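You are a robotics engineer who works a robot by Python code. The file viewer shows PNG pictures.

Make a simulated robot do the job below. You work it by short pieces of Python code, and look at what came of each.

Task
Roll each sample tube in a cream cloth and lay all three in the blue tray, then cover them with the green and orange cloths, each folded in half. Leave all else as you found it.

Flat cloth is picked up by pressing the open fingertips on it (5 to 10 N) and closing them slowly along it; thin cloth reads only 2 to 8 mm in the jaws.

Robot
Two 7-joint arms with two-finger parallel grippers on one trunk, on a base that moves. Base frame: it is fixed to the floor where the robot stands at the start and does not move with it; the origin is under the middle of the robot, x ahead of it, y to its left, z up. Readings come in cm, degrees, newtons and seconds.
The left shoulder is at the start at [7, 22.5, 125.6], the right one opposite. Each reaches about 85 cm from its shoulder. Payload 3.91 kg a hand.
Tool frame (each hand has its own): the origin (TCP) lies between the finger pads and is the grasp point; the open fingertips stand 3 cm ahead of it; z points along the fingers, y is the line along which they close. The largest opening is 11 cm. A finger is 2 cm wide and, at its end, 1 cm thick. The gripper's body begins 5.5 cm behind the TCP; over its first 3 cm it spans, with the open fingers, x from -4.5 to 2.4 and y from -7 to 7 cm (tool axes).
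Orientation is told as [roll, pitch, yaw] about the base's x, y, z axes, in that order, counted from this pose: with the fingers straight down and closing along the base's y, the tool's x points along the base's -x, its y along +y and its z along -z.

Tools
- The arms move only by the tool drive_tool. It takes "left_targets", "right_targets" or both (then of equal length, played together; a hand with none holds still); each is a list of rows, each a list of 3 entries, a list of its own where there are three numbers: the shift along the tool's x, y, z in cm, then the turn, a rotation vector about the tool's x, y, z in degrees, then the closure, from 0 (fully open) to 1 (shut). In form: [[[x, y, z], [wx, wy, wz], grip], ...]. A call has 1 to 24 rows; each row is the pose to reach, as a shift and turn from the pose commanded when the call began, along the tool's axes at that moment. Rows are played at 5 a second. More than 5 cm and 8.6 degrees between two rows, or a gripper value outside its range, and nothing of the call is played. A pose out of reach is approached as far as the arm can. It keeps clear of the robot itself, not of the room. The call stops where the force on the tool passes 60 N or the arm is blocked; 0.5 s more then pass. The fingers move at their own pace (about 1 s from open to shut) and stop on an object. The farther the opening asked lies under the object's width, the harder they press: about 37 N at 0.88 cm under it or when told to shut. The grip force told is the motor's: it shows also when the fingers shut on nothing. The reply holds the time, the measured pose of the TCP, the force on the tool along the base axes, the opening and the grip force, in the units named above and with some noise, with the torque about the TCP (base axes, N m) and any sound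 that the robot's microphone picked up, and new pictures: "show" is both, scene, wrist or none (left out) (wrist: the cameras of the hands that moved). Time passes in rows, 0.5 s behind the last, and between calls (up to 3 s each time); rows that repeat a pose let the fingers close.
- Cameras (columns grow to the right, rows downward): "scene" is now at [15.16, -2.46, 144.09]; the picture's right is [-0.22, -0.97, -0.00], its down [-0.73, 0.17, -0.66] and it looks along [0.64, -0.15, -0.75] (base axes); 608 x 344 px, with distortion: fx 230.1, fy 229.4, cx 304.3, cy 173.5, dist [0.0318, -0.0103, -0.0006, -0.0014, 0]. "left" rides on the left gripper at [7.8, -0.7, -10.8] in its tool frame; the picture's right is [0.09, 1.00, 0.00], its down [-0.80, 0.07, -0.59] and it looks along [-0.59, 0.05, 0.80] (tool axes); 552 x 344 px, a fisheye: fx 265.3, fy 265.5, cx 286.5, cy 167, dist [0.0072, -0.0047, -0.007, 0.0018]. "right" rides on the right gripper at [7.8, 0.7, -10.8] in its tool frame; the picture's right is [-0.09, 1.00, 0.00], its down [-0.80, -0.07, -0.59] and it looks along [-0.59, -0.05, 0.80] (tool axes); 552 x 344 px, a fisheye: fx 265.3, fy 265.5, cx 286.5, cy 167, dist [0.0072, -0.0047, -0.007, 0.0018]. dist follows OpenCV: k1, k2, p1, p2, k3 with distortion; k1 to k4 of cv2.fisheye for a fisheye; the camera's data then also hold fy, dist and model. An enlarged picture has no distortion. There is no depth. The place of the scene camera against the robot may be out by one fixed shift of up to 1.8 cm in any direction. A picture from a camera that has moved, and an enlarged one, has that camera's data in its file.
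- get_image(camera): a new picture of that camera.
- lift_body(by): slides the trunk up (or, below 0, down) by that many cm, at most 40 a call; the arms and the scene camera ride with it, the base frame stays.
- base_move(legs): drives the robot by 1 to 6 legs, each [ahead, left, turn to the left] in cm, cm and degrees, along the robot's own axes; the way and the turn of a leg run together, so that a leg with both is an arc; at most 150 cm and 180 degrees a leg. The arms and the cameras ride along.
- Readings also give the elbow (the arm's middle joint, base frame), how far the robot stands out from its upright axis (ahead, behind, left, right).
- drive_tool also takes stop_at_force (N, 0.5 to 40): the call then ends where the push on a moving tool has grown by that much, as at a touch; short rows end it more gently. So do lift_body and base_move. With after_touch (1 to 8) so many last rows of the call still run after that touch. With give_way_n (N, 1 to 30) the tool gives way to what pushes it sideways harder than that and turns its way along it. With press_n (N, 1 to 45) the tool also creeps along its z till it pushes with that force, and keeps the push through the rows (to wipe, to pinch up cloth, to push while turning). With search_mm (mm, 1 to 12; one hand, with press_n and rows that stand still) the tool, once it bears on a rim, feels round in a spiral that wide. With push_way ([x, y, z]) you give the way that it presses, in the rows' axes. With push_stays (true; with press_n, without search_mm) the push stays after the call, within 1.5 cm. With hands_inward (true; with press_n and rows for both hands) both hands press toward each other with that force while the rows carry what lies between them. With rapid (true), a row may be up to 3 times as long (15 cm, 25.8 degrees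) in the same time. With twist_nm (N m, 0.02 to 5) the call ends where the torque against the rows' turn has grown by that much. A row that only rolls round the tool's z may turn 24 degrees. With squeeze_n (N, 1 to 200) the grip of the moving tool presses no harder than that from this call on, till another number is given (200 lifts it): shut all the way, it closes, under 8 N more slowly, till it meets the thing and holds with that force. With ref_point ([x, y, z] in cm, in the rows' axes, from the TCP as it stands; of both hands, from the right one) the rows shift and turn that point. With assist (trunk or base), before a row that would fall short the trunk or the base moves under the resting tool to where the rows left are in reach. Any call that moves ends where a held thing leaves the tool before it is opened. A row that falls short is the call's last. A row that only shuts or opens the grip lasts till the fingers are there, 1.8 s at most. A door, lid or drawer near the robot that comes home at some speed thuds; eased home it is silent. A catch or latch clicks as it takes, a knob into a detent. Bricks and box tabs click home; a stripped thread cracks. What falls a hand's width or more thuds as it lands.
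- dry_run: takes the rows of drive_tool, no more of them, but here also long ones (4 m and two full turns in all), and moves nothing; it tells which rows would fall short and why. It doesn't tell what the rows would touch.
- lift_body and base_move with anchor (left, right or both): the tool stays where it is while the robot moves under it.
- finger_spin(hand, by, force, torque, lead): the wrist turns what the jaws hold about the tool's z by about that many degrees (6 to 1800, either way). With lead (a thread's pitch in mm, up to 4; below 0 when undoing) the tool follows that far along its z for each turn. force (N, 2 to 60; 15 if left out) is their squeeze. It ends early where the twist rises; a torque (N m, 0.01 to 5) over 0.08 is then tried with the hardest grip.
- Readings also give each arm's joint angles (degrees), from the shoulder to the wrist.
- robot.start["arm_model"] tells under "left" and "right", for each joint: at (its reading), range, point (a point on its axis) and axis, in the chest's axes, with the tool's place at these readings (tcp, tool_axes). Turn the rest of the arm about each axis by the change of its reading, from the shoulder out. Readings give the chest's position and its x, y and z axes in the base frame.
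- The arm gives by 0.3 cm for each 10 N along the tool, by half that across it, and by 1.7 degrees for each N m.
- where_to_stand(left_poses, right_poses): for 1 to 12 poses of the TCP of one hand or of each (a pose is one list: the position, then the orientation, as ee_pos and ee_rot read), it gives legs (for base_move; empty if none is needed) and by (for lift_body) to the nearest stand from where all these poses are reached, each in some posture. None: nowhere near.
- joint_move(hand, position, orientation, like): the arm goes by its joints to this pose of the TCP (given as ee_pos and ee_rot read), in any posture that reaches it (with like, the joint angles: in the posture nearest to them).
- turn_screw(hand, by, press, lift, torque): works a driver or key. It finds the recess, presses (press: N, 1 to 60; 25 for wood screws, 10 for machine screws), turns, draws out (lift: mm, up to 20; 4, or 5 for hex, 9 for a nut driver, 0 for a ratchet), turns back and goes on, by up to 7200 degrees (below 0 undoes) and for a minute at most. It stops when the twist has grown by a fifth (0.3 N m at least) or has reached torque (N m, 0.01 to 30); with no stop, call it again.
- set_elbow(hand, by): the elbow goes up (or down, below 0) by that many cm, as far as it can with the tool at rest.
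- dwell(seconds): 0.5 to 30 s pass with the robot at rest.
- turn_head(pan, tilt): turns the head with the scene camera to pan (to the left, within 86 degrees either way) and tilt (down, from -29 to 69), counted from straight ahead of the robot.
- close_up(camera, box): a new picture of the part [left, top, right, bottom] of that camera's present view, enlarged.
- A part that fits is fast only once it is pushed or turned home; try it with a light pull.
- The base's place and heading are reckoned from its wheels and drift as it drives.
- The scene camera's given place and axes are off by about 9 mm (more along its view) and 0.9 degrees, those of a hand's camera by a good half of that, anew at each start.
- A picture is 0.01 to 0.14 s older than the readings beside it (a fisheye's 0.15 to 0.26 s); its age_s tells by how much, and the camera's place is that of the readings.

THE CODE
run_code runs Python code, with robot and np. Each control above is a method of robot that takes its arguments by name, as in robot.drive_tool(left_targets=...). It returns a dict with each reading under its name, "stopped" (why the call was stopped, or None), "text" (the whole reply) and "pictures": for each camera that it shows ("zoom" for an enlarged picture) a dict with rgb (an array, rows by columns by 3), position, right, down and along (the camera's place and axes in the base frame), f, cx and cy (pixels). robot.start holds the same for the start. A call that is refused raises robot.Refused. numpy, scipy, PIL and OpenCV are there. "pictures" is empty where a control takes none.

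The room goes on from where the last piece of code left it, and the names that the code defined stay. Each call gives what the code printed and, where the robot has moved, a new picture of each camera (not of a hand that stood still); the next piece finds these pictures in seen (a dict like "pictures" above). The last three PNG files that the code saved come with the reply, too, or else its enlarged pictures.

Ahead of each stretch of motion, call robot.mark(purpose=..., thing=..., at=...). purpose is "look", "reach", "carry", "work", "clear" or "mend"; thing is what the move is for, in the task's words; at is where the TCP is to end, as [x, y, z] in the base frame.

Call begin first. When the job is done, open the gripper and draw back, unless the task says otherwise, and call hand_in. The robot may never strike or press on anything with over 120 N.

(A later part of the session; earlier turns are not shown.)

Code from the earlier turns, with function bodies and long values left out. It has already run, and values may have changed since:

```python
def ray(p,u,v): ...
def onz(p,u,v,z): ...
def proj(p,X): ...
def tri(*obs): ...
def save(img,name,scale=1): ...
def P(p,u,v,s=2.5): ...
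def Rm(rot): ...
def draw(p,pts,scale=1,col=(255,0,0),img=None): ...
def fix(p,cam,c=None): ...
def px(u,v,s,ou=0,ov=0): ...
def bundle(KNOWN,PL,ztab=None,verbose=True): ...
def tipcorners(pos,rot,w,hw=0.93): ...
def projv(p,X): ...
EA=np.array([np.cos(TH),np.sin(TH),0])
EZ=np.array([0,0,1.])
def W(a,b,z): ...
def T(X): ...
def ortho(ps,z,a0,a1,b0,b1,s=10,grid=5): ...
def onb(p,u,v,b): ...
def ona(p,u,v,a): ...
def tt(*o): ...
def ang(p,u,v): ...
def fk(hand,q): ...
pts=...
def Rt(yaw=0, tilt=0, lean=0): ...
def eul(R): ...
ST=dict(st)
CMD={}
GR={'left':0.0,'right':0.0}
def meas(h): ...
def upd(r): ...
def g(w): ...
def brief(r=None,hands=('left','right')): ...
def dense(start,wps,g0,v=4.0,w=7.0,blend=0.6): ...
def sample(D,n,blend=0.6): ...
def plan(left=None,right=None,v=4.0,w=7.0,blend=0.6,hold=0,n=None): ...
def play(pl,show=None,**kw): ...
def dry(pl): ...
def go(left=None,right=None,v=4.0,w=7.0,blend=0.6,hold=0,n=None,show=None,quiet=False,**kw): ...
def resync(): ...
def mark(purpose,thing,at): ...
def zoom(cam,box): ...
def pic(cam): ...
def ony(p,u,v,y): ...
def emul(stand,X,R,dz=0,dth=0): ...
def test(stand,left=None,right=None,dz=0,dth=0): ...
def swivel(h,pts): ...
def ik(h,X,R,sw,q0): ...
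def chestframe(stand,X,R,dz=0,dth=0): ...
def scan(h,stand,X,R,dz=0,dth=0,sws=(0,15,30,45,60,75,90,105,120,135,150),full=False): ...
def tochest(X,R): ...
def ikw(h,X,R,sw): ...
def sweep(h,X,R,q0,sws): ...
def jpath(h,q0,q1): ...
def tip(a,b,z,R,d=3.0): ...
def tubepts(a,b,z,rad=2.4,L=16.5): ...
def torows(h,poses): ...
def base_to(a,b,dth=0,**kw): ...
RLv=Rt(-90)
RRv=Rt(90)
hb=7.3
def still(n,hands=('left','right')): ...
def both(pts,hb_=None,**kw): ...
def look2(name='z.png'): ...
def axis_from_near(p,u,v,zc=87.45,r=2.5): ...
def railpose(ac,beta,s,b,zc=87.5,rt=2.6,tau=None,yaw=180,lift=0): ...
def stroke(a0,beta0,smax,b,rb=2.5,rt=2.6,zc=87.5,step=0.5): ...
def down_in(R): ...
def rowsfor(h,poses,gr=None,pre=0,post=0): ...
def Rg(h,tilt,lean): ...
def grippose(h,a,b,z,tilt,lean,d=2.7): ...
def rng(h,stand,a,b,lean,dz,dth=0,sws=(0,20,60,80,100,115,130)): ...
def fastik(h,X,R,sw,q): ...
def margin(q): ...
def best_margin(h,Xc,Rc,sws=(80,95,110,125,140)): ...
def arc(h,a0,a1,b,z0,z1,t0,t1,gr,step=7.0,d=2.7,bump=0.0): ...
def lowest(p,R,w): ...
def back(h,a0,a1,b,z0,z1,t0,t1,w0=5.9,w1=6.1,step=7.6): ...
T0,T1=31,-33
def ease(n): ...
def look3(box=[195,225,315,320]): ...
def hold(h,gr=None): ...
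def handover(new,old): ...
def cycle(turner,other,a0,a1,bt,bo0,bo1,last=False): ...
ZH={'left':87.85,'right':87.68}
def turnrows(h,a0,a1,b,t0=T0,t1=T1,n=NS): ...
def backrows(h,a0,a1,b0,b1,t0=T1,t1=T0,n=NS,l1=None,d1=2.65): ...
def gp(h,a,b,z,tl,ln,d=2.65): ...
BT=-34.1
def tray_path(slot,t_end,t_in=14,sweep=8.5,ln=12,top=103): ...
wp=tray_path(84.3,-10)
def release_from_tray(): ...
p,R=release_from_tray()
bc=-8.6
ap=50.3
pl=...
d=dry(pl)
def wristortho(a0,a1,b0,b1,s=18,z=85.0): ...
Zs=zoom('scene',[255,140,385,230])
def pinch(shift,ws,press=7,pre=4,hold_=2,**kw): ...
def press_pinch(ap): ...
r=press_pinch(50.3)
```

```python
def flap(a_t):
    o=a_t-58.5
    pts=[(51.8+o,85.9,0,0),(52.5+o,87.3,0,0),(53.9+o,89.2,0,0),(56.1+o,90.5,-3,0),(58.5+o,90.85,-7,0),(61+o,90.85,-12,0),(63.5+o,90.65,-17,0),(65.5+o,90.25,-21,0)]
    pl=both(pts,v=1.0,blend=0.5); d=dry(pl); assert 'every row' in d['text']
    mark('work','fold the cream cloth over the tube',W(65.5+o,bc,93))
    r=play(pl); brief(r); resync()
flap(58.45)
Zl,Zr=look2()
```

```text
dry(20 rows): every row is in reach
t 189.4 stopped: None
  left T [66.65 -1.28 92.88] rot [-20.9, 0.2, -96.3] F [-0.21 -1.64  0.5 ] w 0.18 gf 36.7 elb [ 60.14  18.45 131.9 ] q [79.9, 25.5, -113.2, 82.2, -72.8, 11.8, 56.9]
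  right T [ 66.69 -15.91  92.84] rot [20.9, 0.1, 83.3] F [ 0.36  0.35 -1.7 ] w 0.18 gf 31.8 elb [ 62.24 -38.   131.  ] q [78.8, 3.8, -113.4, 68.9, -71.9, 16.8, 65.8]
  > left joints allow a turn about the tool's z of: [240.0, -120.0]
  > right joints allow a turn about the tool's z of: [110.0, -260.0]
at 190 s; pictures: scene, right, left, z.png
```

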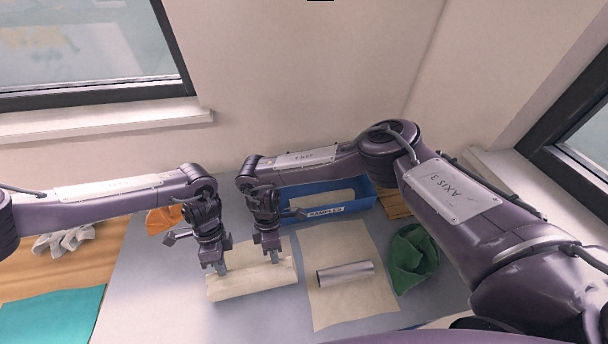

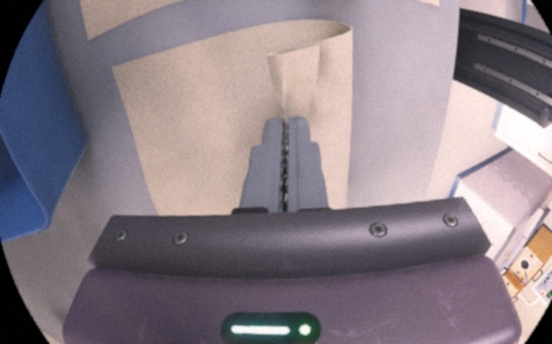

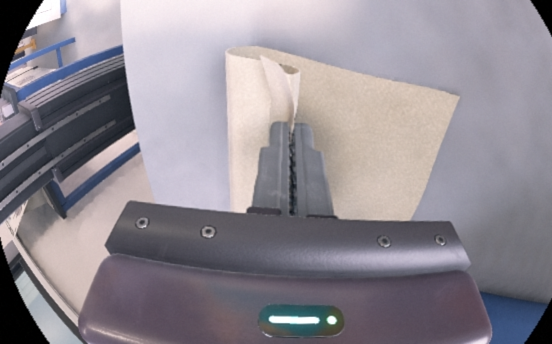

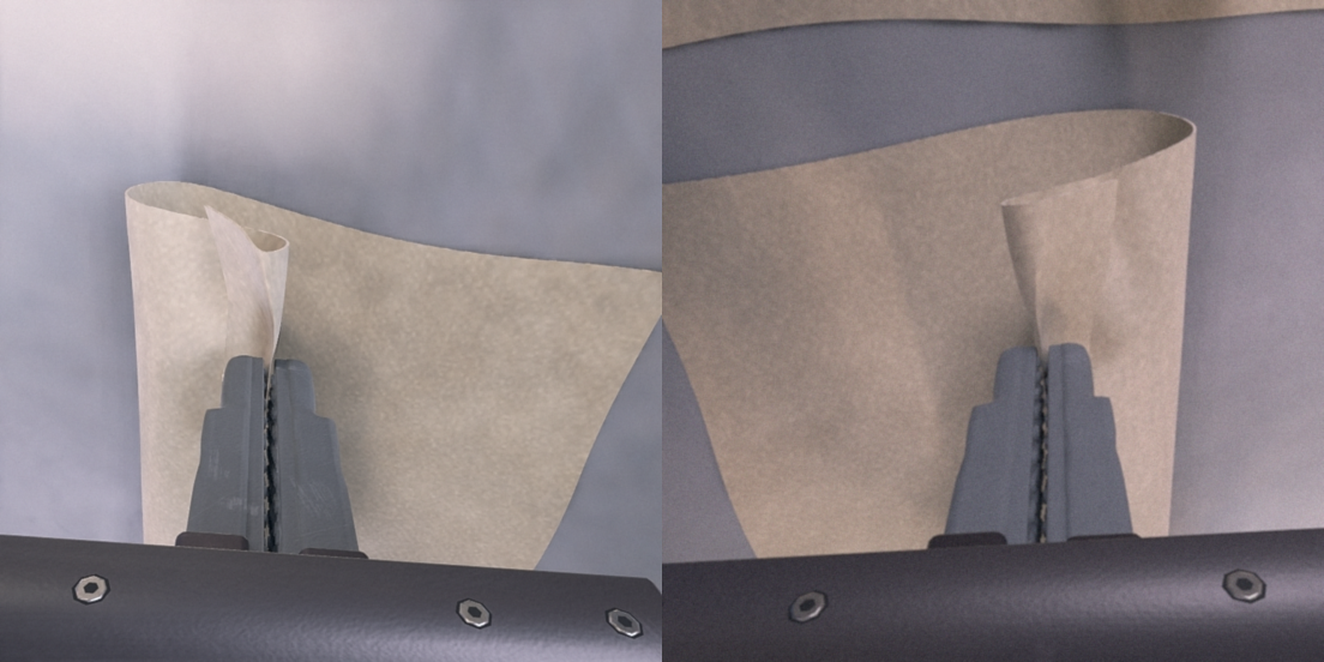

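```python
aL=axis_from_near(Zl,*px(141,480,1.2)); aR=axis_from_near(Zr,*px(1172,480,1.2,552)); print(aL,aR)
ac=float((aL[0]+aR[0])/2)
LN={'left':25,'right':25}
def flap_to_grip(ac):
    mark('reach','roll of tube and cream cloth',W(ac,bc,90))
    go(left=[(None,None,g(3.5))],right=[(None,None,g(3.5))],n=1,quiet=True)
    pL,RL_=CMD['left']; pR,RR_=CMD['right']
    Gp,Gr=gp('right',ac,bc,ZH['right'],T0,25); Wp,Wr=gp('left',ac,bc+5.5,ZH['left'],5,25)
    pl=plan(right=[(pR-RR_[:,2]*3,RR_,g(4),1.5),gp('right',ac,bc-1.5,87.7,5,14,8.0)+(g(7),),(Gp-Gr[:,2]*3.2,Gr,g(6.6))],
            left=[(pL-RL_[:,2]*3,RL_,g(4),1.5),(Wp-Wr[:,2]*6,Wr,g(7.6))])
    d=dry(pl); assert 'every row' in d['text']
    r=play(pl); brief(r)
flap_to_grip(ac)
Zl=zoom('left',[130,0,450,230]); Zr=zoom('right',[130,0,450,230]); Zs=zoom('scene',[195,230,315,320])
save(np.hstack([draw(Zl,tubepts(ac,bc,87.5,2.5)),draw(Zr,tubepts(ac,bc,87.5,2.5))]),'z.png',1.2); save(Zs['rgb'],'s.png',1.4)
```

```text
(np.float64(62.46596822483855), np.float64(-8.981671084430703)) (np.float64(62.822448053813105), np.float64(-8.15068009712311))
dry(13 rows): every row is in reach
t 194.2 stopped: None
  left T [61.91  0.65 95.7 ] rot [5.7, -24.8, -99.7] F [ 0.47 -2.26  0.3 ] w 7.47 gf 0.0 elb [ 46.78  33.37 133.5 ] q [76.7, 64.4, -114.0, 118.8, -37.7, -8.0, 42.3]
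  right T [ 59.86 -11.09  92.22] rot [-33.7, -20.8, 96.9] F [-0.11  1.8   1.  ] w 6.66 gf 0.1 elb [ 60.39 -46.17 128.8 ] q [74.8, 19.0, -133.1, 113.2, -3.7, -52.3, 49.7]
  > left joints allow a turn about the tool's z of: [220.0, -130.0]
  > right joints allow a turn about the tool's z of: [260.0, -250.0]
at 194 s; pictures: scene, right, left, z.png, s.png
```

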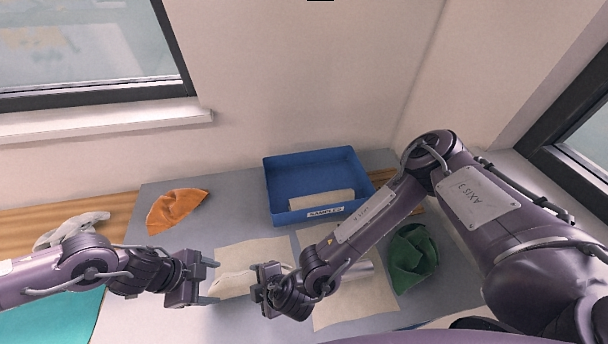

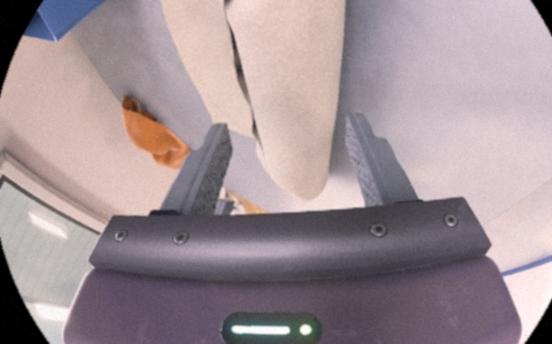

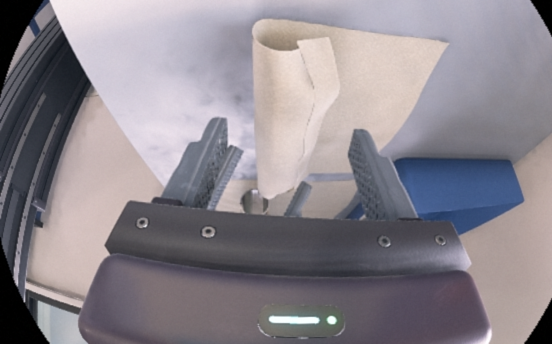

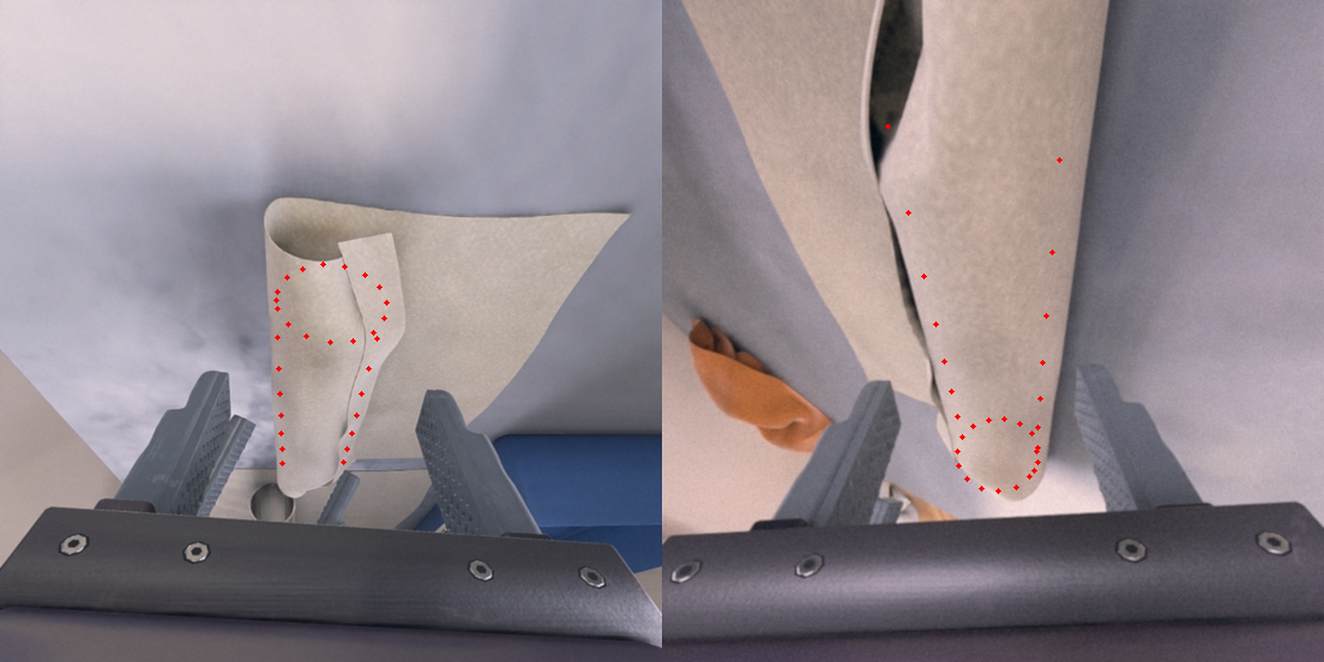

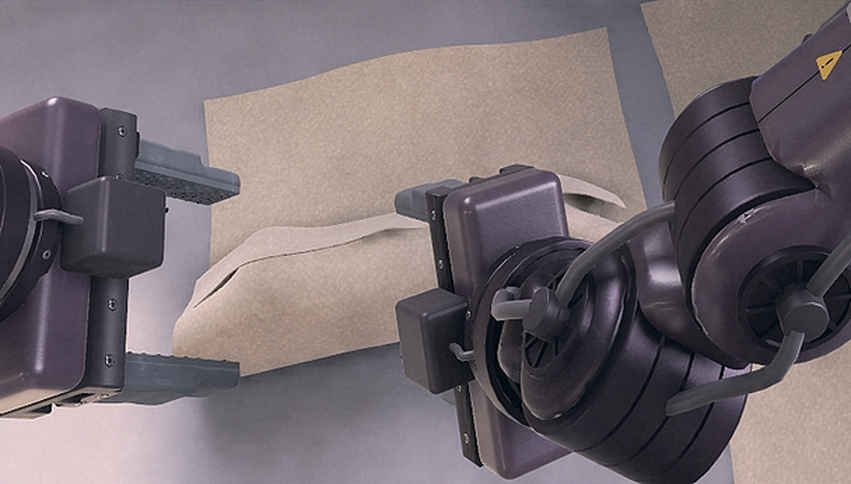

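```python
def first_stroke(ac,da):
    Gp,Gr=gp('right',ac,bc,ZH['right'],T0,25)
    r=go(right=[(Gp-Gr[:,2]*1.0,Gr,g(6.4)),(Gp,Gr,g(6.2))],v=1.1,blend=0,quiet=True)
    r=play({'right':[hold('right',1.0)]*2}); print('grip',ST['right_width'],ST['right_grasp_force'],T(ST['right_ft_force']))
    assert 4.7<ST['right_width']<5.9
    Tr=turnrows('right',ac,ac+da,bc); Lp,Lr=gp('left',ac+da,bc+4.5,ZH['left'],T0,25)
    pl=plan(left=[(Lp-Lr[:,2]*4.5,Lr,g(7)),(Lp-Lr[:,2]*2,Lr,g(6.1),1.3),(Lp,Lr,g(6.1),1.0)],n=len(Tr)); pl['right']=Tr
    d=dry(pl); assert 'every row' in d['text']
    mark('work','roll the tube in the cream cloth',Tr[-1][0])
    r=play(pl); brief(r); return ac+da
ac=first_stroke(62.45,2.2)
Zl,Zr,Zs=look3([195,230,315,320])
```

```text
grip 5.0 36.5 [-0.32  0.97  1.2 ]
dry(12 rows): every row is in reach
t 199.6 stopped: None
  left T [63.31 -2.88 89.93] rot [33.6, -21.0, -110.9] F [-2.82 -0.84  3.5 ] w 6.25 gf 0.0 elb [ 47.18  31.71 128.1 ] q [59.9, 58.1, -121.2, 115.1, 5.9, -28.3, 11.5]
  right T [66.01 -9.71 89.71] rot [35.4, -20.6, 68.9] F [ 1.93 -0.17  0.8 ] w 4.96 gf 35.6 elb [ 60.62 -38.8  126.  ] q [68.5, 5.3, -109.8, 57.5, -56.6, 33.0, 62.8]
  > left joints allow a turn about the tool's z of: [190.0, -170.0]
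  > right joints allow a turn about the tool's z of: [130.0, -270.0]
at 200 s; pictures: scene, right, left, z.png, s.png
```

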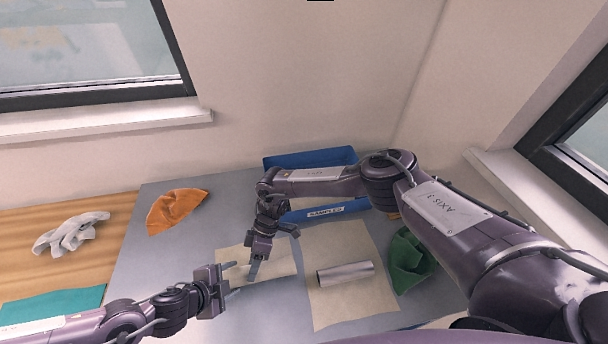

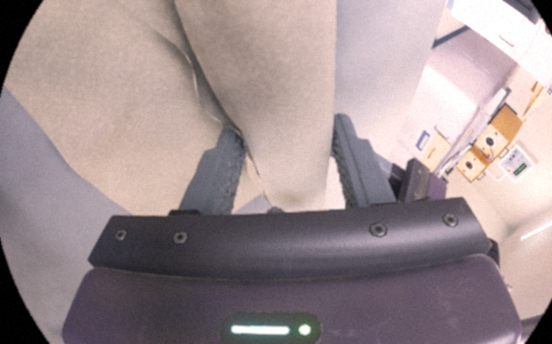

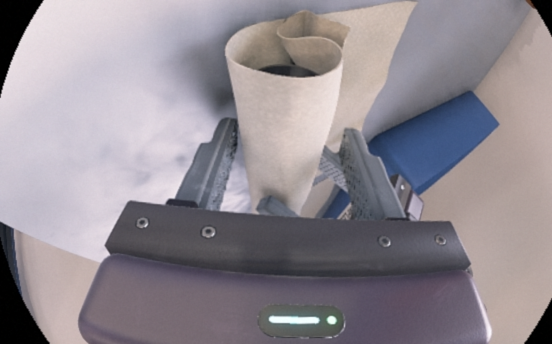

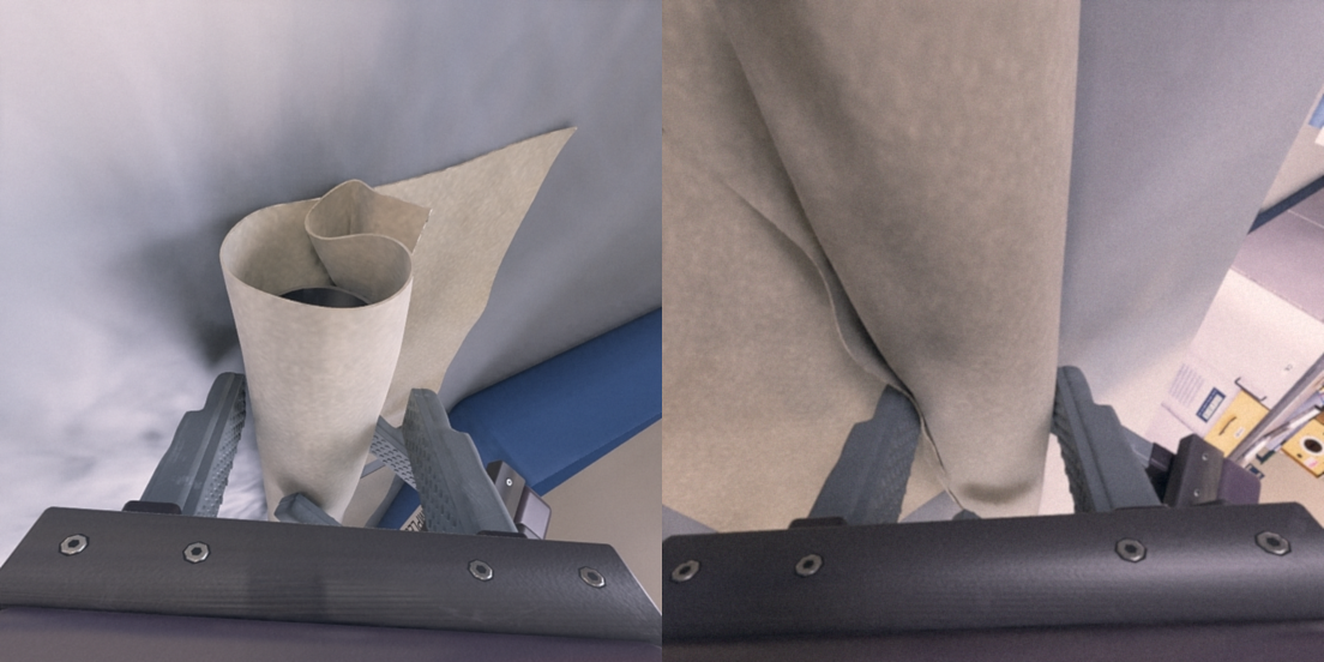

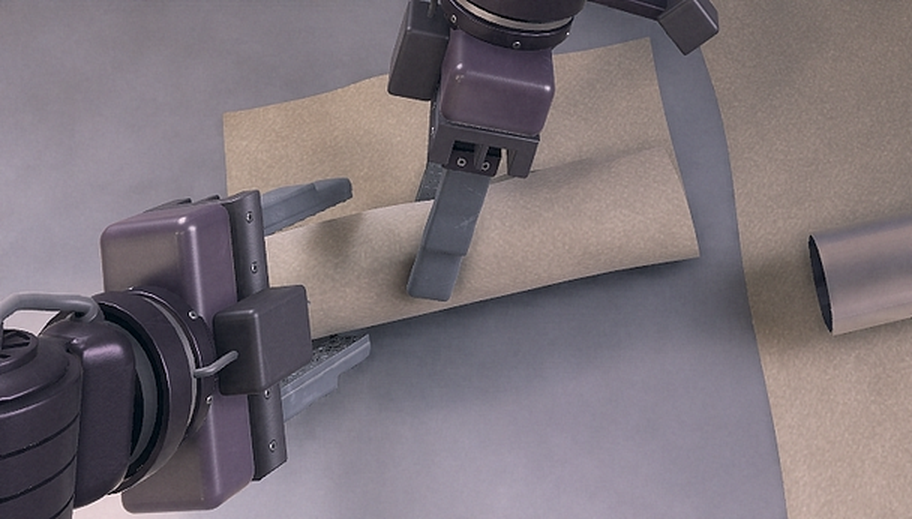

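```python
def next_stroke(turner,ac,da,final=False):
    other='left' if turner=='right' else 'right'
    B={'right':bc,'left':bc+4.5}
    Tr=turnrows(turner,ac,ac+da,B[turner])
    Bk=backrows(other,ac,ac+da,B[other],B[other],**(dict(t1=22,l1=12,d1=2.2) if final else {}))
    d=dry({turner:Tr,other:Bk}); assert 'every row' in d['text']
    handover(turner,other)
    mark('work','roll the tube in the cream cloth',Tr[-1][0])
    r=play({turner:[hold(turner)]+Tr,other:[hold(other,g(5.7))]+Bk}); brief(r)
    assert not r['stopped'] and ST[turner+'_width']>4.7
    return ac+da
ac=next_stroke('left',ac,1.8)
ac=next_stroke('right',ac,0.0)
Zl,Zr,Zs=look3([195,230,315,320])
save(ortho([Zs],85.0,55,80,bc-17,bc+17,s=24),'o.png')
```

```text
dry(12 rows): every row is in reach
grip left 5.0 37.3
t 205.3 stopped: None
  left T [67.65 -2.94 89.93] rot [-35.4, -20.7, -83.1] F [ 0.07 -0.6  -0.8 ] w 4.96 gf 34.4 elb [ 58.88  18.9  128.5 ] q [72.4, 26.5, -113.6, 65.3, -61.8, 37.6, 46.2]
  right T [65.25 -9.78 89.71] rot [-33.6, -21.0, 96.5] F [-0.8   1.62  0.8 ] w 6.14 gf 0.1 elb [ 59.31 -46.4  126.2 ] q [68.8, 19.8, -125.4, 101.8, -6.5, -44.4, 44.5]
  > left joints allow a turn about the tool's z of: [240.0, -140.0]
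  > right joints allow a turn about the tool's z of: [250.0, -240.0]
dry(12 rows): every row is in reach
grip right 4.96 37.1
t 210.7 stopped: None
  left T [65.08 -2.91 89.96] rot [33.6, -21.1, -110.7] F [-1.67  1.31  0.6 ] w 6.14 gf 0.1 elb [ 47.61  31.46 128.  ] q [60.1, 57.2, -118.8, 112.9, 3.0, -27.1, 13.5]
  right T [67.76 -9.73 89.63] rot [35.2, -20.5, 68.9] F [ 1.53  0.69 -5.5 ] w 4.96 gf 37.0 elb [ 60.62 -37.08 126.  ] q [68.4, 2.2, -110.1, 50.7, -58.7, 35.7, 59.5]
  > left joints allow a turn about the tool's z of: [200.0, -170.0]
  > right joints allow a turn about the tool's z of: [130.0, -270.0]
at 211 s; pictures: scene, right, left, z.png, s.png, o.png
```

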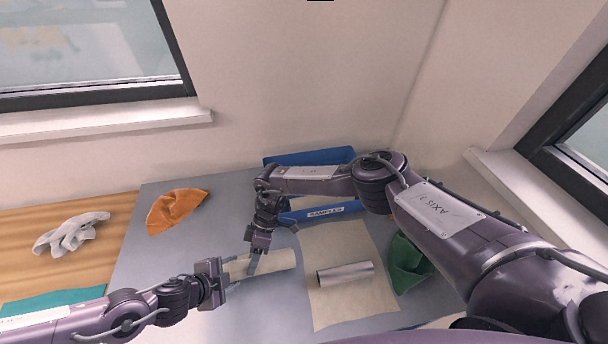

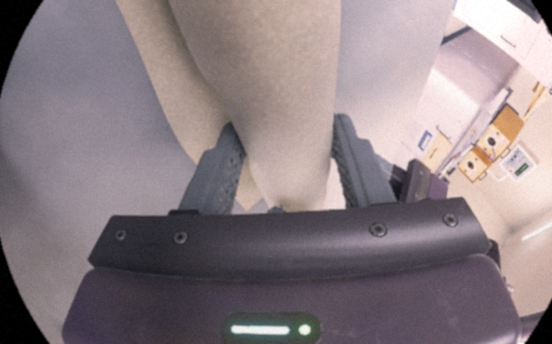

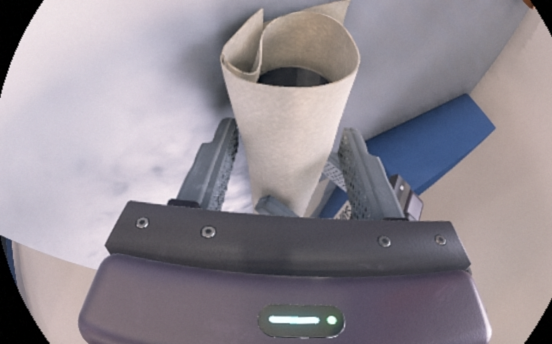

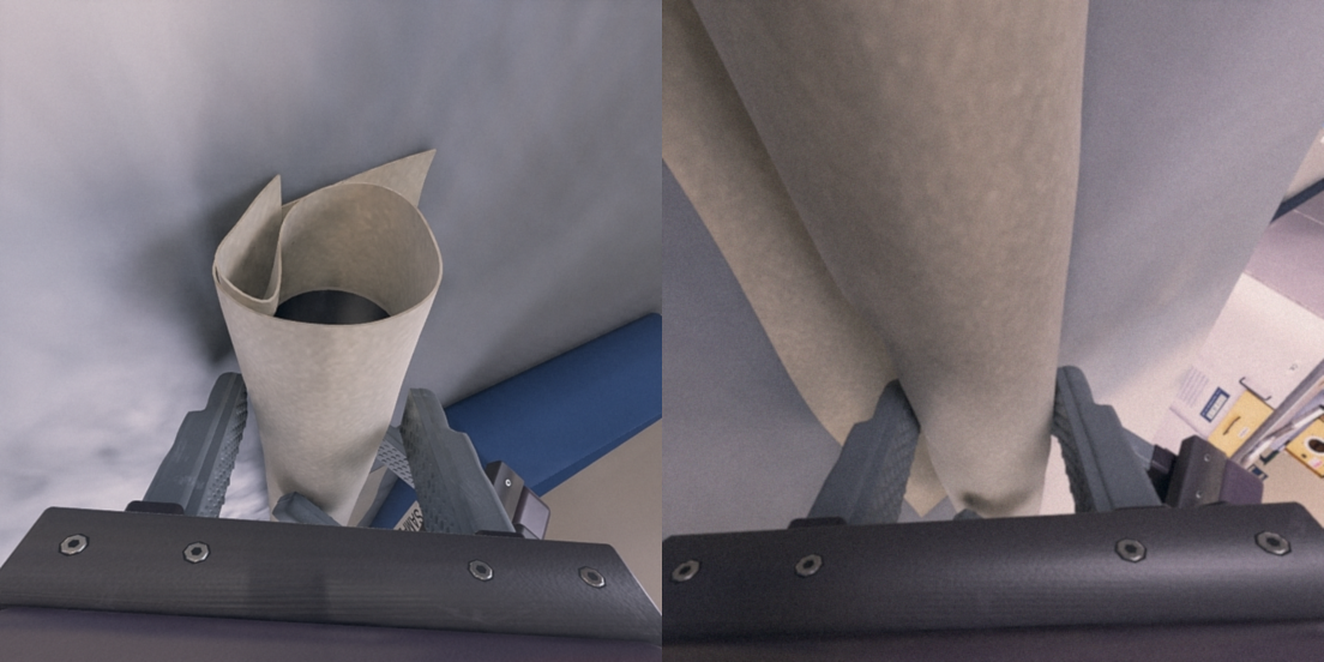

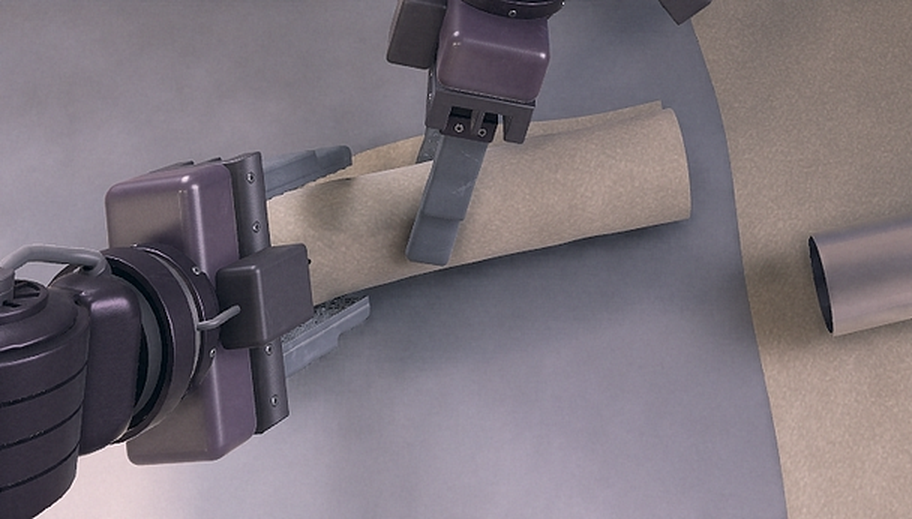

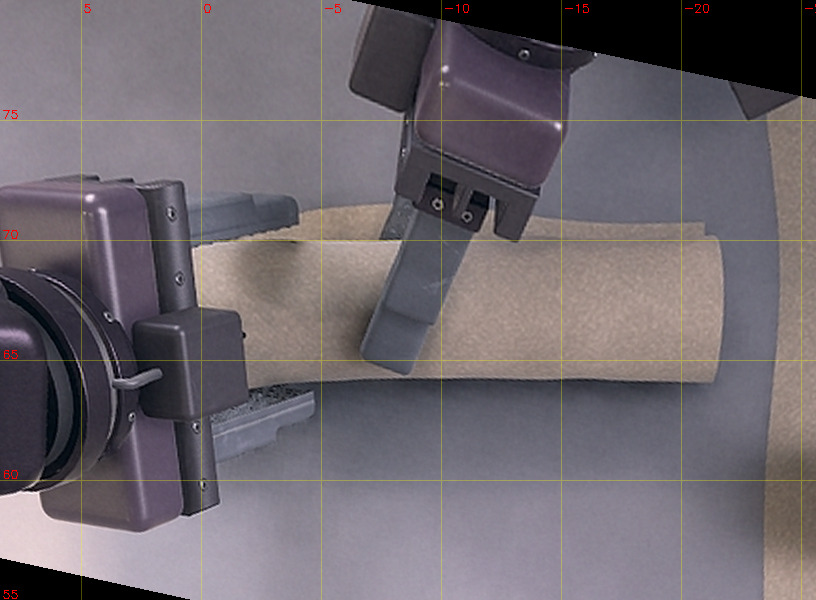

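```python
ac=next_stroke('left',ac,1.0,final=True)
def lift_roll(ac,park):
    handover('right','left')
    p,R=CMD['left']
    mark('carry','rolled tube',W(84,BT+2,104))
    pl=plan(left=[(p-R[:,2]*2.0,R,g(5.9),1.0),(p-R[:,2]*5,R,g(6.5)),(park,Rt(-90,0,-5),g(4))],
        right=[gp('right',ac+0.3,bc,88.0,20,12,2.2)+(None,0.25),gp('right',ac+1.2,bc,93,15,12,2.2)+(None,2.0),gp('right',ac+5,bc+0.25*(BT-bc),100,14,12,2.2)+(None,3),gp('right',84,BT+0.08*(bc-BT),102.5,14,12,2.2)+(None,3.5)])
    pl={'left':[hold('left',g(5.8))]+pl['left'],'right':[hold('right')]+pl['right']}
    d=dry(pl); assert 'every row' in d['text']
    r=play(pl); brief(r)
    assert not r['stopped'] and ST['right_width']>4.7
lift_roll(ac,W(62,-3,101))
Zs=zoom('scene',[255,140,385,230]); save(Zs['rgb'],'s.png',1.3)
Zr=pic('right'); save(draw(Zr,tubepts(84.6,BT,88,2.6,24),scale=2),'r.png')
```

```text
dry(12 rows): every row is in reach
grip left 5.03 37.3
t 215.7 stopped: None
  left T [68.7  -2.96 89.84] rot [-35.5, -20.8, -83.0] F [-1.88 -1.94 -2.9 ] w 5.03 gf 35.8 elb [ 59.29  17.95 128.2 ] q [72.1, 24.4, -113.4, 61.2, -63.4, 39.2, 44.2]
  right T [66.56 -9.13 89.65] rot [-22.6, -10.8, 87.7] F [-0.49  0.75  1.8 ] w 6.07 gf 0.0 elb [ 60.89 -41.08 127.  ] q [70.9, 9.7, -115.8, 93.3, -43.1, -39.7, 70.9]
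  > left joints allow a turn about the tool's z of: [240.0, -140.0]
  > right joints allow a turn about the tool's z of: [260.0, -270.0]
grip right 5.07 36.9
dry(17 rows): every row is in reach
t 222.3 stopped: None
  left T [ 61.86  -2.91 100.93] rot [0.2, -4.8, -97.0] F [ 0.31 -0.87  0.2 ] w 4.14 gf 0.0 elb [ 56.11  26.03 136.3 ] q [88.3, 42.4, -110.2, 120.8, -67.2, -11.2, 75.4]
  right T [ 83.36 -32.44 104.75] rot [-14.4, -11.4, 86.1] F [-1.22  0.06 -3.8 ] w 5.0 gf 35.2 elb [ 56.31 -56.73 137.4 ] q [90.4, 42.7, -105.0, 89.7, -56.9, -2.0, 45.4]
  > left joints allow a turn about the tool's z of: [260.0, -100.0]
  > right joints allow a turn about the tool's z of: [140.0, -230.0]
at 222 s; pictures: scene, right, left, s.png, r.png
```

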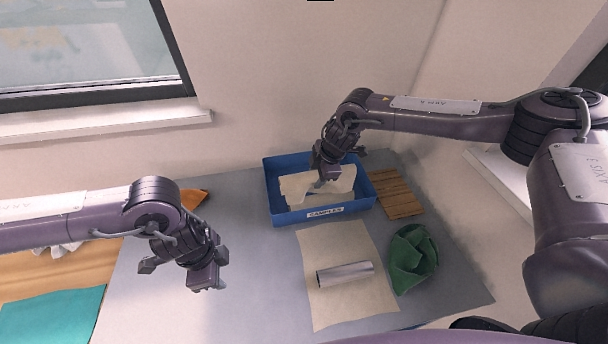

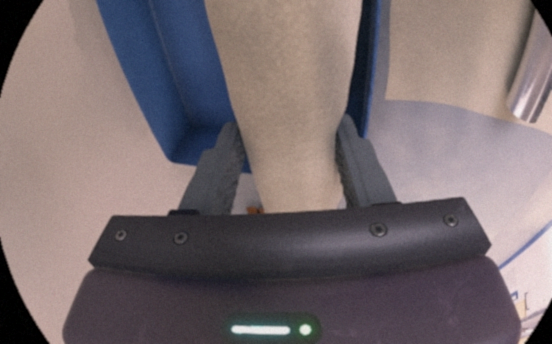

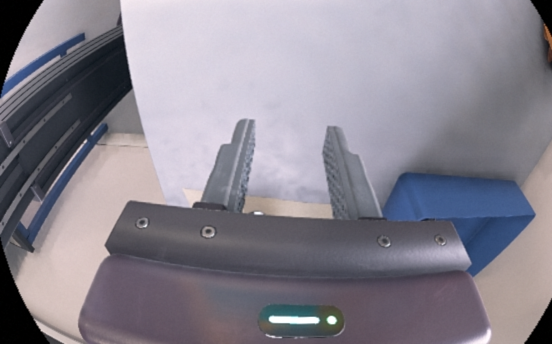

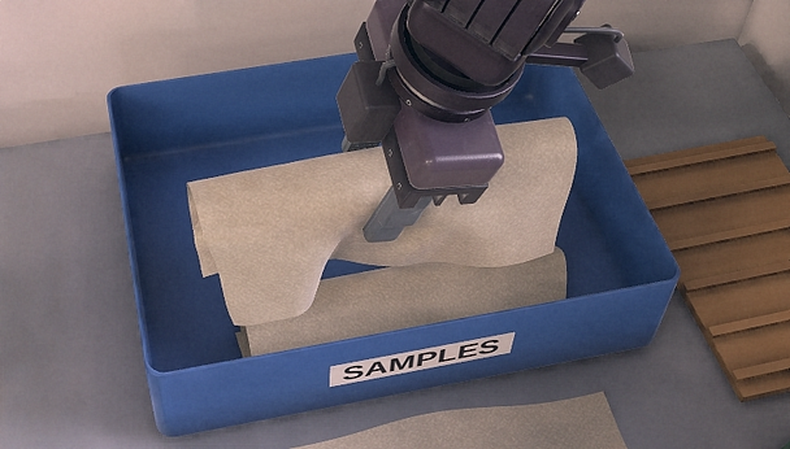

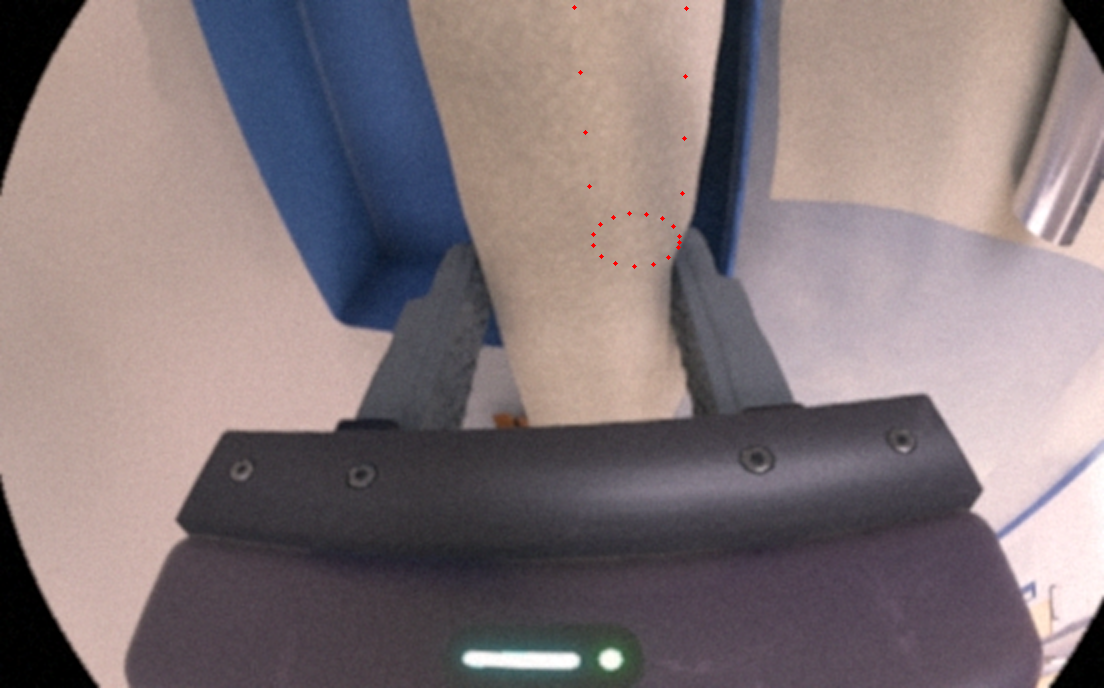

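```python
print('roll A far sil',axis_from_near(Zs,*px(480,262,1.3),zc=88,r=-2.6))
for te in (0,4,8,12):
    wp=tray_path(91.5,te,t_in=22,sweep=7.5)
    pl=plan(right=wp,blend=0.5); d=dry({'right':pl['right']+[gp('right',91.5,BT,87.7,te,12,2.2)+(1.0,)]})
    if 'every row' in d['text']: break
else: raise Exception('no reach')
print(te)
mark('carry','rolled tube',wp[-1][0])
r=play(pl); brief(r,['right'])
r=go(right=[gp('right',91.5,BT,87.6,te,12,2.2)+(None,)],v=0.3,blend=0,stop_at_force=5)
p,R=meas('right'); print('centre',T(p+R[:,2]*2.2))
Zs=zoom('scene',[255,140,385,230]); save(Zs['rgb'],'s.png',1.6)
```

```text
roll A far sil (np.float64(83.38483724960263), np.float64(-41.47154310698856))
dry(16 rows): every row is in reach
0
t 226.2 stopped: None
  right T [ 91.73 -34.49  90.88] rot [-0.2, -11.8, 83.3] F [ 0.33 -0.26 -2.8 ] w 4.96 gf 33.4 elb [ 61.49 -38.49 128.3 ] q [75.1, 3.6, -143.5, 19.3, -36.0, 49.3, 48.3]
  > right joints allow a turn about the tool's z of: [120.0, -220.0]
t 227.5 stopped: stopped in row 4 (right hand): the force on the tool changed by as much as was asked; the commanded pose now lies on the row's line, as far along as the tool got
  right T [ 91.74 -34.43  90.68] rot [-0.2, -11.9, 83.3] F [ 0.6   1.68 -1.9 ] w 4.96 gf 33.0 elb [ 61.36 -38.2  128.  ] q [74.3, 3.0, -144.4, 17.9, -35.2, 50.3, 49.0]
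  > right joints allow a turn about the tool's z of: [120.0, -220.0]
  > stopped in row 4 (right hand): the force on the tool changed by as much as was asked; the commanded pose now lies on the row's line, as far along as the tool got
centre [ 91.75 -33.98  88.53]
at 227 s; pictures: scene, right, s.png
```

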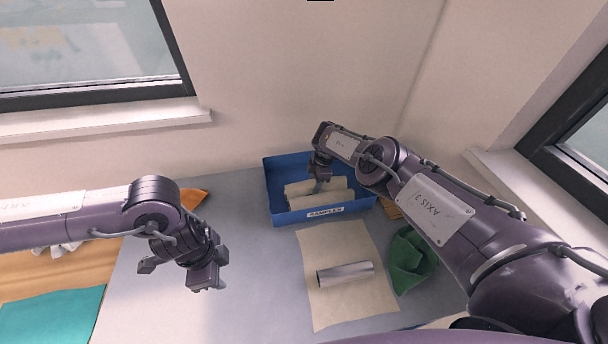

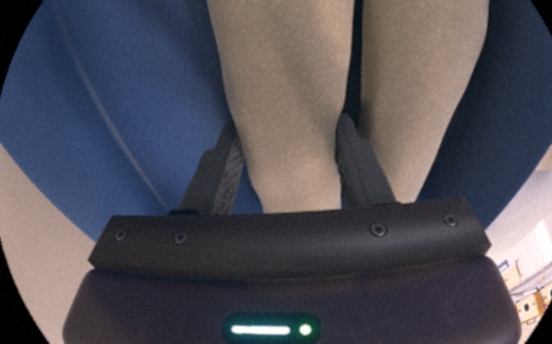

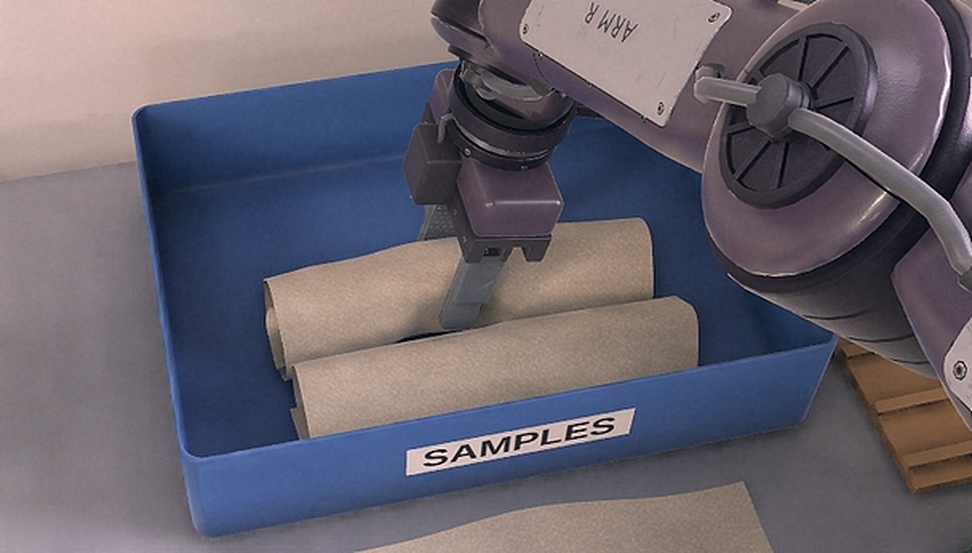

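```python
p,R=CMD['right']
r=go(right=[(p-EZ*0.6,R,None)],v=0.2,blend=0,hold=2)
p,R=meas('right'); print('centre',T(p+R[:,2]*2.2))
p,R=CMD['right']
mark('clear','rolled tube',p-R[:,2]*8)
r=play({'right':[(p,R,g(6.0))]})
bc=-35.0; ap=50.3
mark('reach','near edge of the cream cloth',W(ap,bc,88))
pl=plan(right=[(p-R[:,2]*3.5,R,None,1.5),(p-R[:,2]*9,R,None,3),(W(78,-38,102),Rt(90,0,6),g(4)),(W(56,bc-hb,98),RRv,g(3)),(W(ap,bc-hb,94),RRv,g(3)),(W(ap,bc-hb,90.3),RRv,g(3),2.0)],
        left=[(W(57,bc+hb+14,100),RLv,g(3),1.6),(W(ap+1,bc+hb+1,96),RLv,g(3)),(W(ap,bc+hb,90.3),RLv,g(3),2.0)]); d=dry(pl)
```

```text
t 228.7 stopped: None
  right T [ 91.71 -34.45  90.6 ] rot [-0.4, -11.9, 83.4] F [1.02 0.73 6.1 ] w 4.96 gf 33.8 elb [ 61.24 -38.12 127.6 ] q [73.7, 2.7, -145.2, 16.7, -34.2, 51.0, 49.7]
  > right joints allow a turn about the tool's z of: [120.0, -220.0]
centre [ 91.73 -34.    88.45]
dry(19 rows): every row is in reach
at 232 s; pictures: scene, right
```

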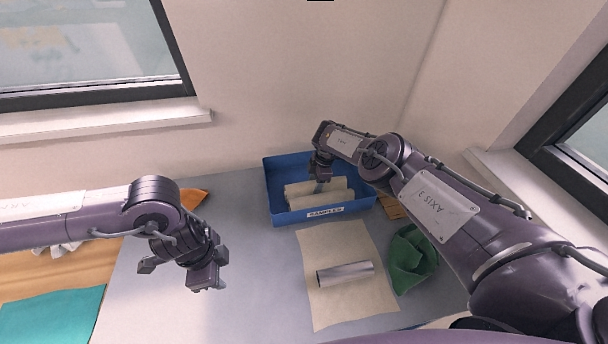

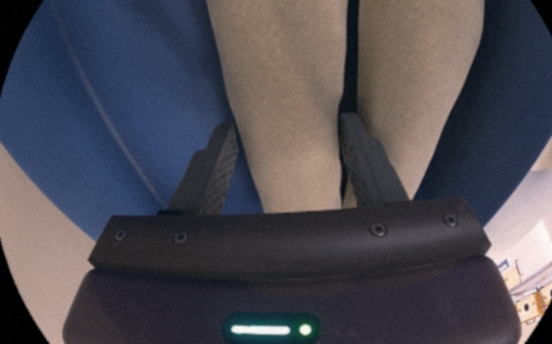

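```python
r=play(pl); brief(r)
Zl,Zr=wristortho(42,68,bc-15,bc+15,s=24)
Zs=zoom('scene',[255,140,385,230]); save(Zs['rgb'],'s.png',1.3)
```

```text
t 236.6 stopped: None
  left T [ 50.13 -27.58  90.2 ] rot [0.1, 0.2, -97.0] F [ 0.25 -2.09  2.  ] w 3.15 gf 0.2 elb [ 59.31  -2.49 127.3 ] q [70.4, -15.4, -116.5, 87.0, -68.1, -18.1, 103.1]
  right T [ 50.01 -42.37  90.39] rot [0.2, 0.1, 82.9] F [ 0.8  -0.81 -1.2 ] w 2.96 gf 0.0 elb [ 43.09 -65.76 133.  ] q [70.6, 71.6, -122.4, 125.9, -48.4, -32.7, 44.0]
  > left joints allow a turn about the tool's z of: [50.0, -80.0]
  > right joints allow a turn about the tool's z of: [130.0, -220.0]
at 237 s; pictures: scene, right, left, o.png, s.png
```

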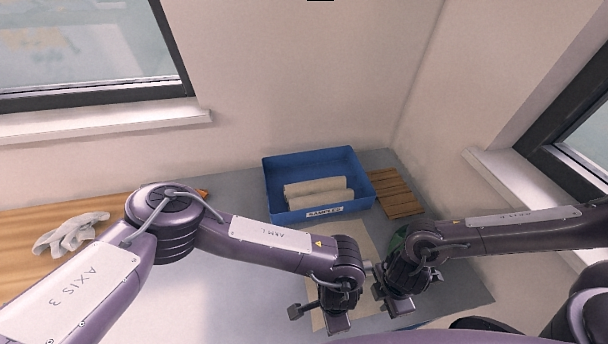

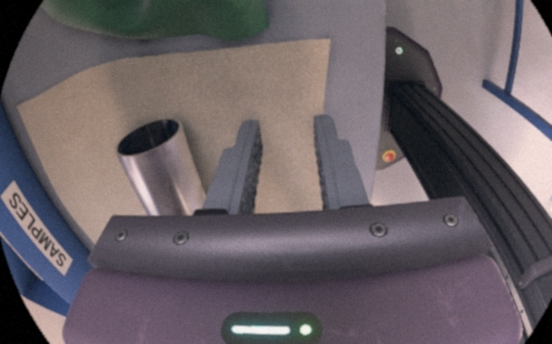

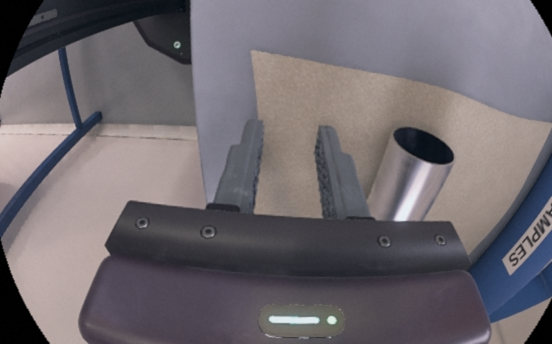

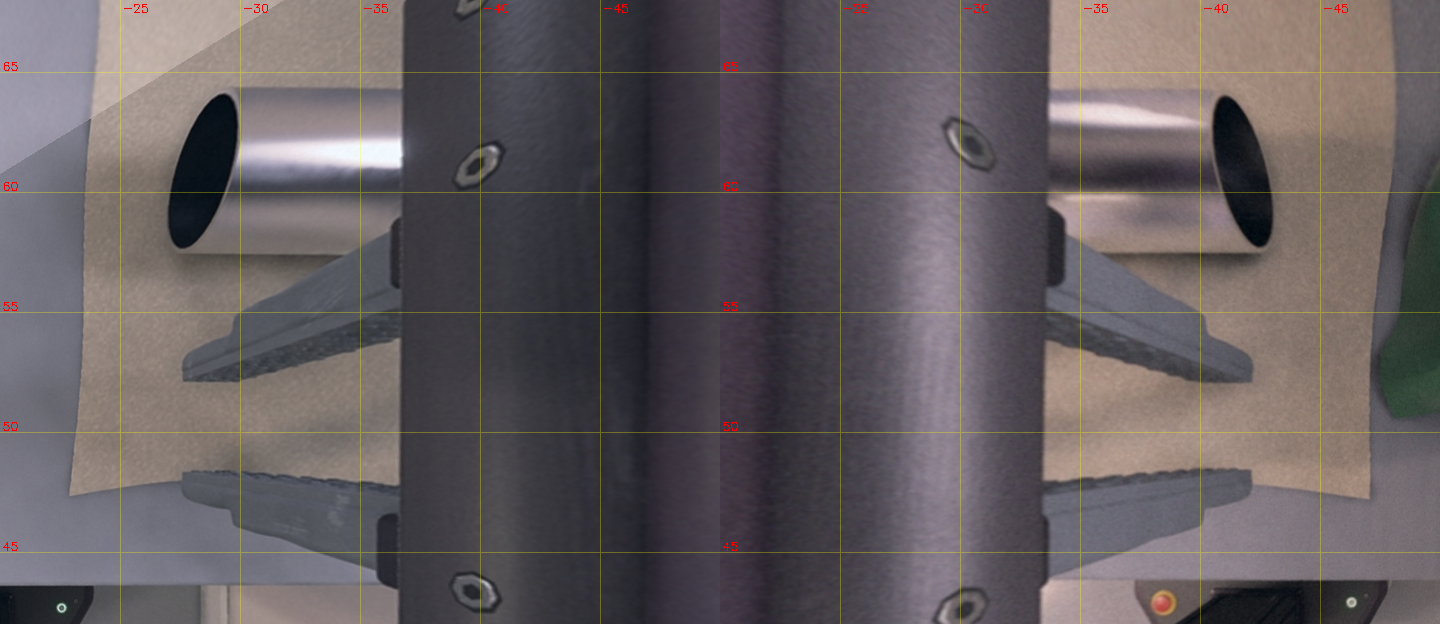

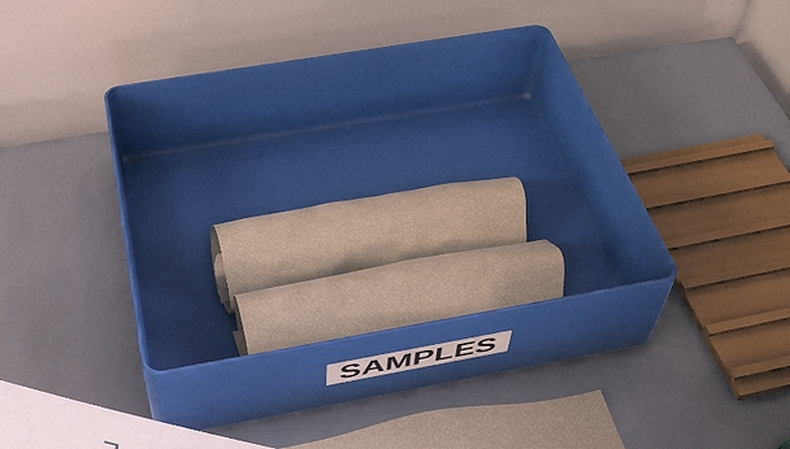

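```python
r=press_pinch(50.5)
assert ST['left_grasp_force']>15 and ST['right_grasp_force']>15 and min(ST['left_width'],ST['right_width'])>0.08
pts=[(51.9,85.9,0,0),(52.6,87.3,0,0),(54.1,89.3,0,0),(56.4,90.6,-3,0),(58.8,90.9,-7,0),(61.3,90.85,-12,0),(63.8,90.65,-17,0),(65.8,90.25,-20,0)]
pl=both(pts,v=1.0,blend=0.5); d=dry(pl); assert 'every row' in d['text']
mark('work','fold the cream cloth over the tube',W(65.8,bc,93))
r=play(pl); brief(r); resync()
Zl,Zr=look2()
```

```text
t 240.8 stopped: None
  left T [ 51.59 -27.6   88.11] rot [0.0, 0.2, -97.3] F [-2.52  0.    8.4 ] w 0.22 gf 5.3 elb [ 58.88  -2.24 125.9 ] q [67.5, -14.8, -117.1, 81.5, -66.1, -18.6, 97.0]
  right T [ 51.38 -42.34  88.  ] rot [0.1, -0.1, 83.0] F [-1.91 -0.83  4.4 ] w 0.18 gf 37.5 elb [ 44.61 -64.98 131.9 ] q [67.9, 67.7, -121.8, 120.0, -44.9, -31.0, 42.0]
  > left joints allow a turn about the tool's z of: [50.0, -90.0]
  > right joints allow a turn about the tool's z of: [130.0, -220.0]
Traceback (most recent call last):
  File "code78", line 3, in <module>
    assert ST['left_grasp_force']>15 and ST['right_grasp_force']>15 and min(ST['left_width'],ST['right_width'])>0.08
           ^^^^^^^^^^^^^^^^^^^^^^^^^^^^^^^^^^^^^^^^^^^^^^^^^^^^^^^^^^^^^^^^^^^^^^^^^^^^^^^^^^^^^^^^^^^^^^^^^^^^^^^^^
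AssertionError
at 241 s; pictures: scene, right, left
```

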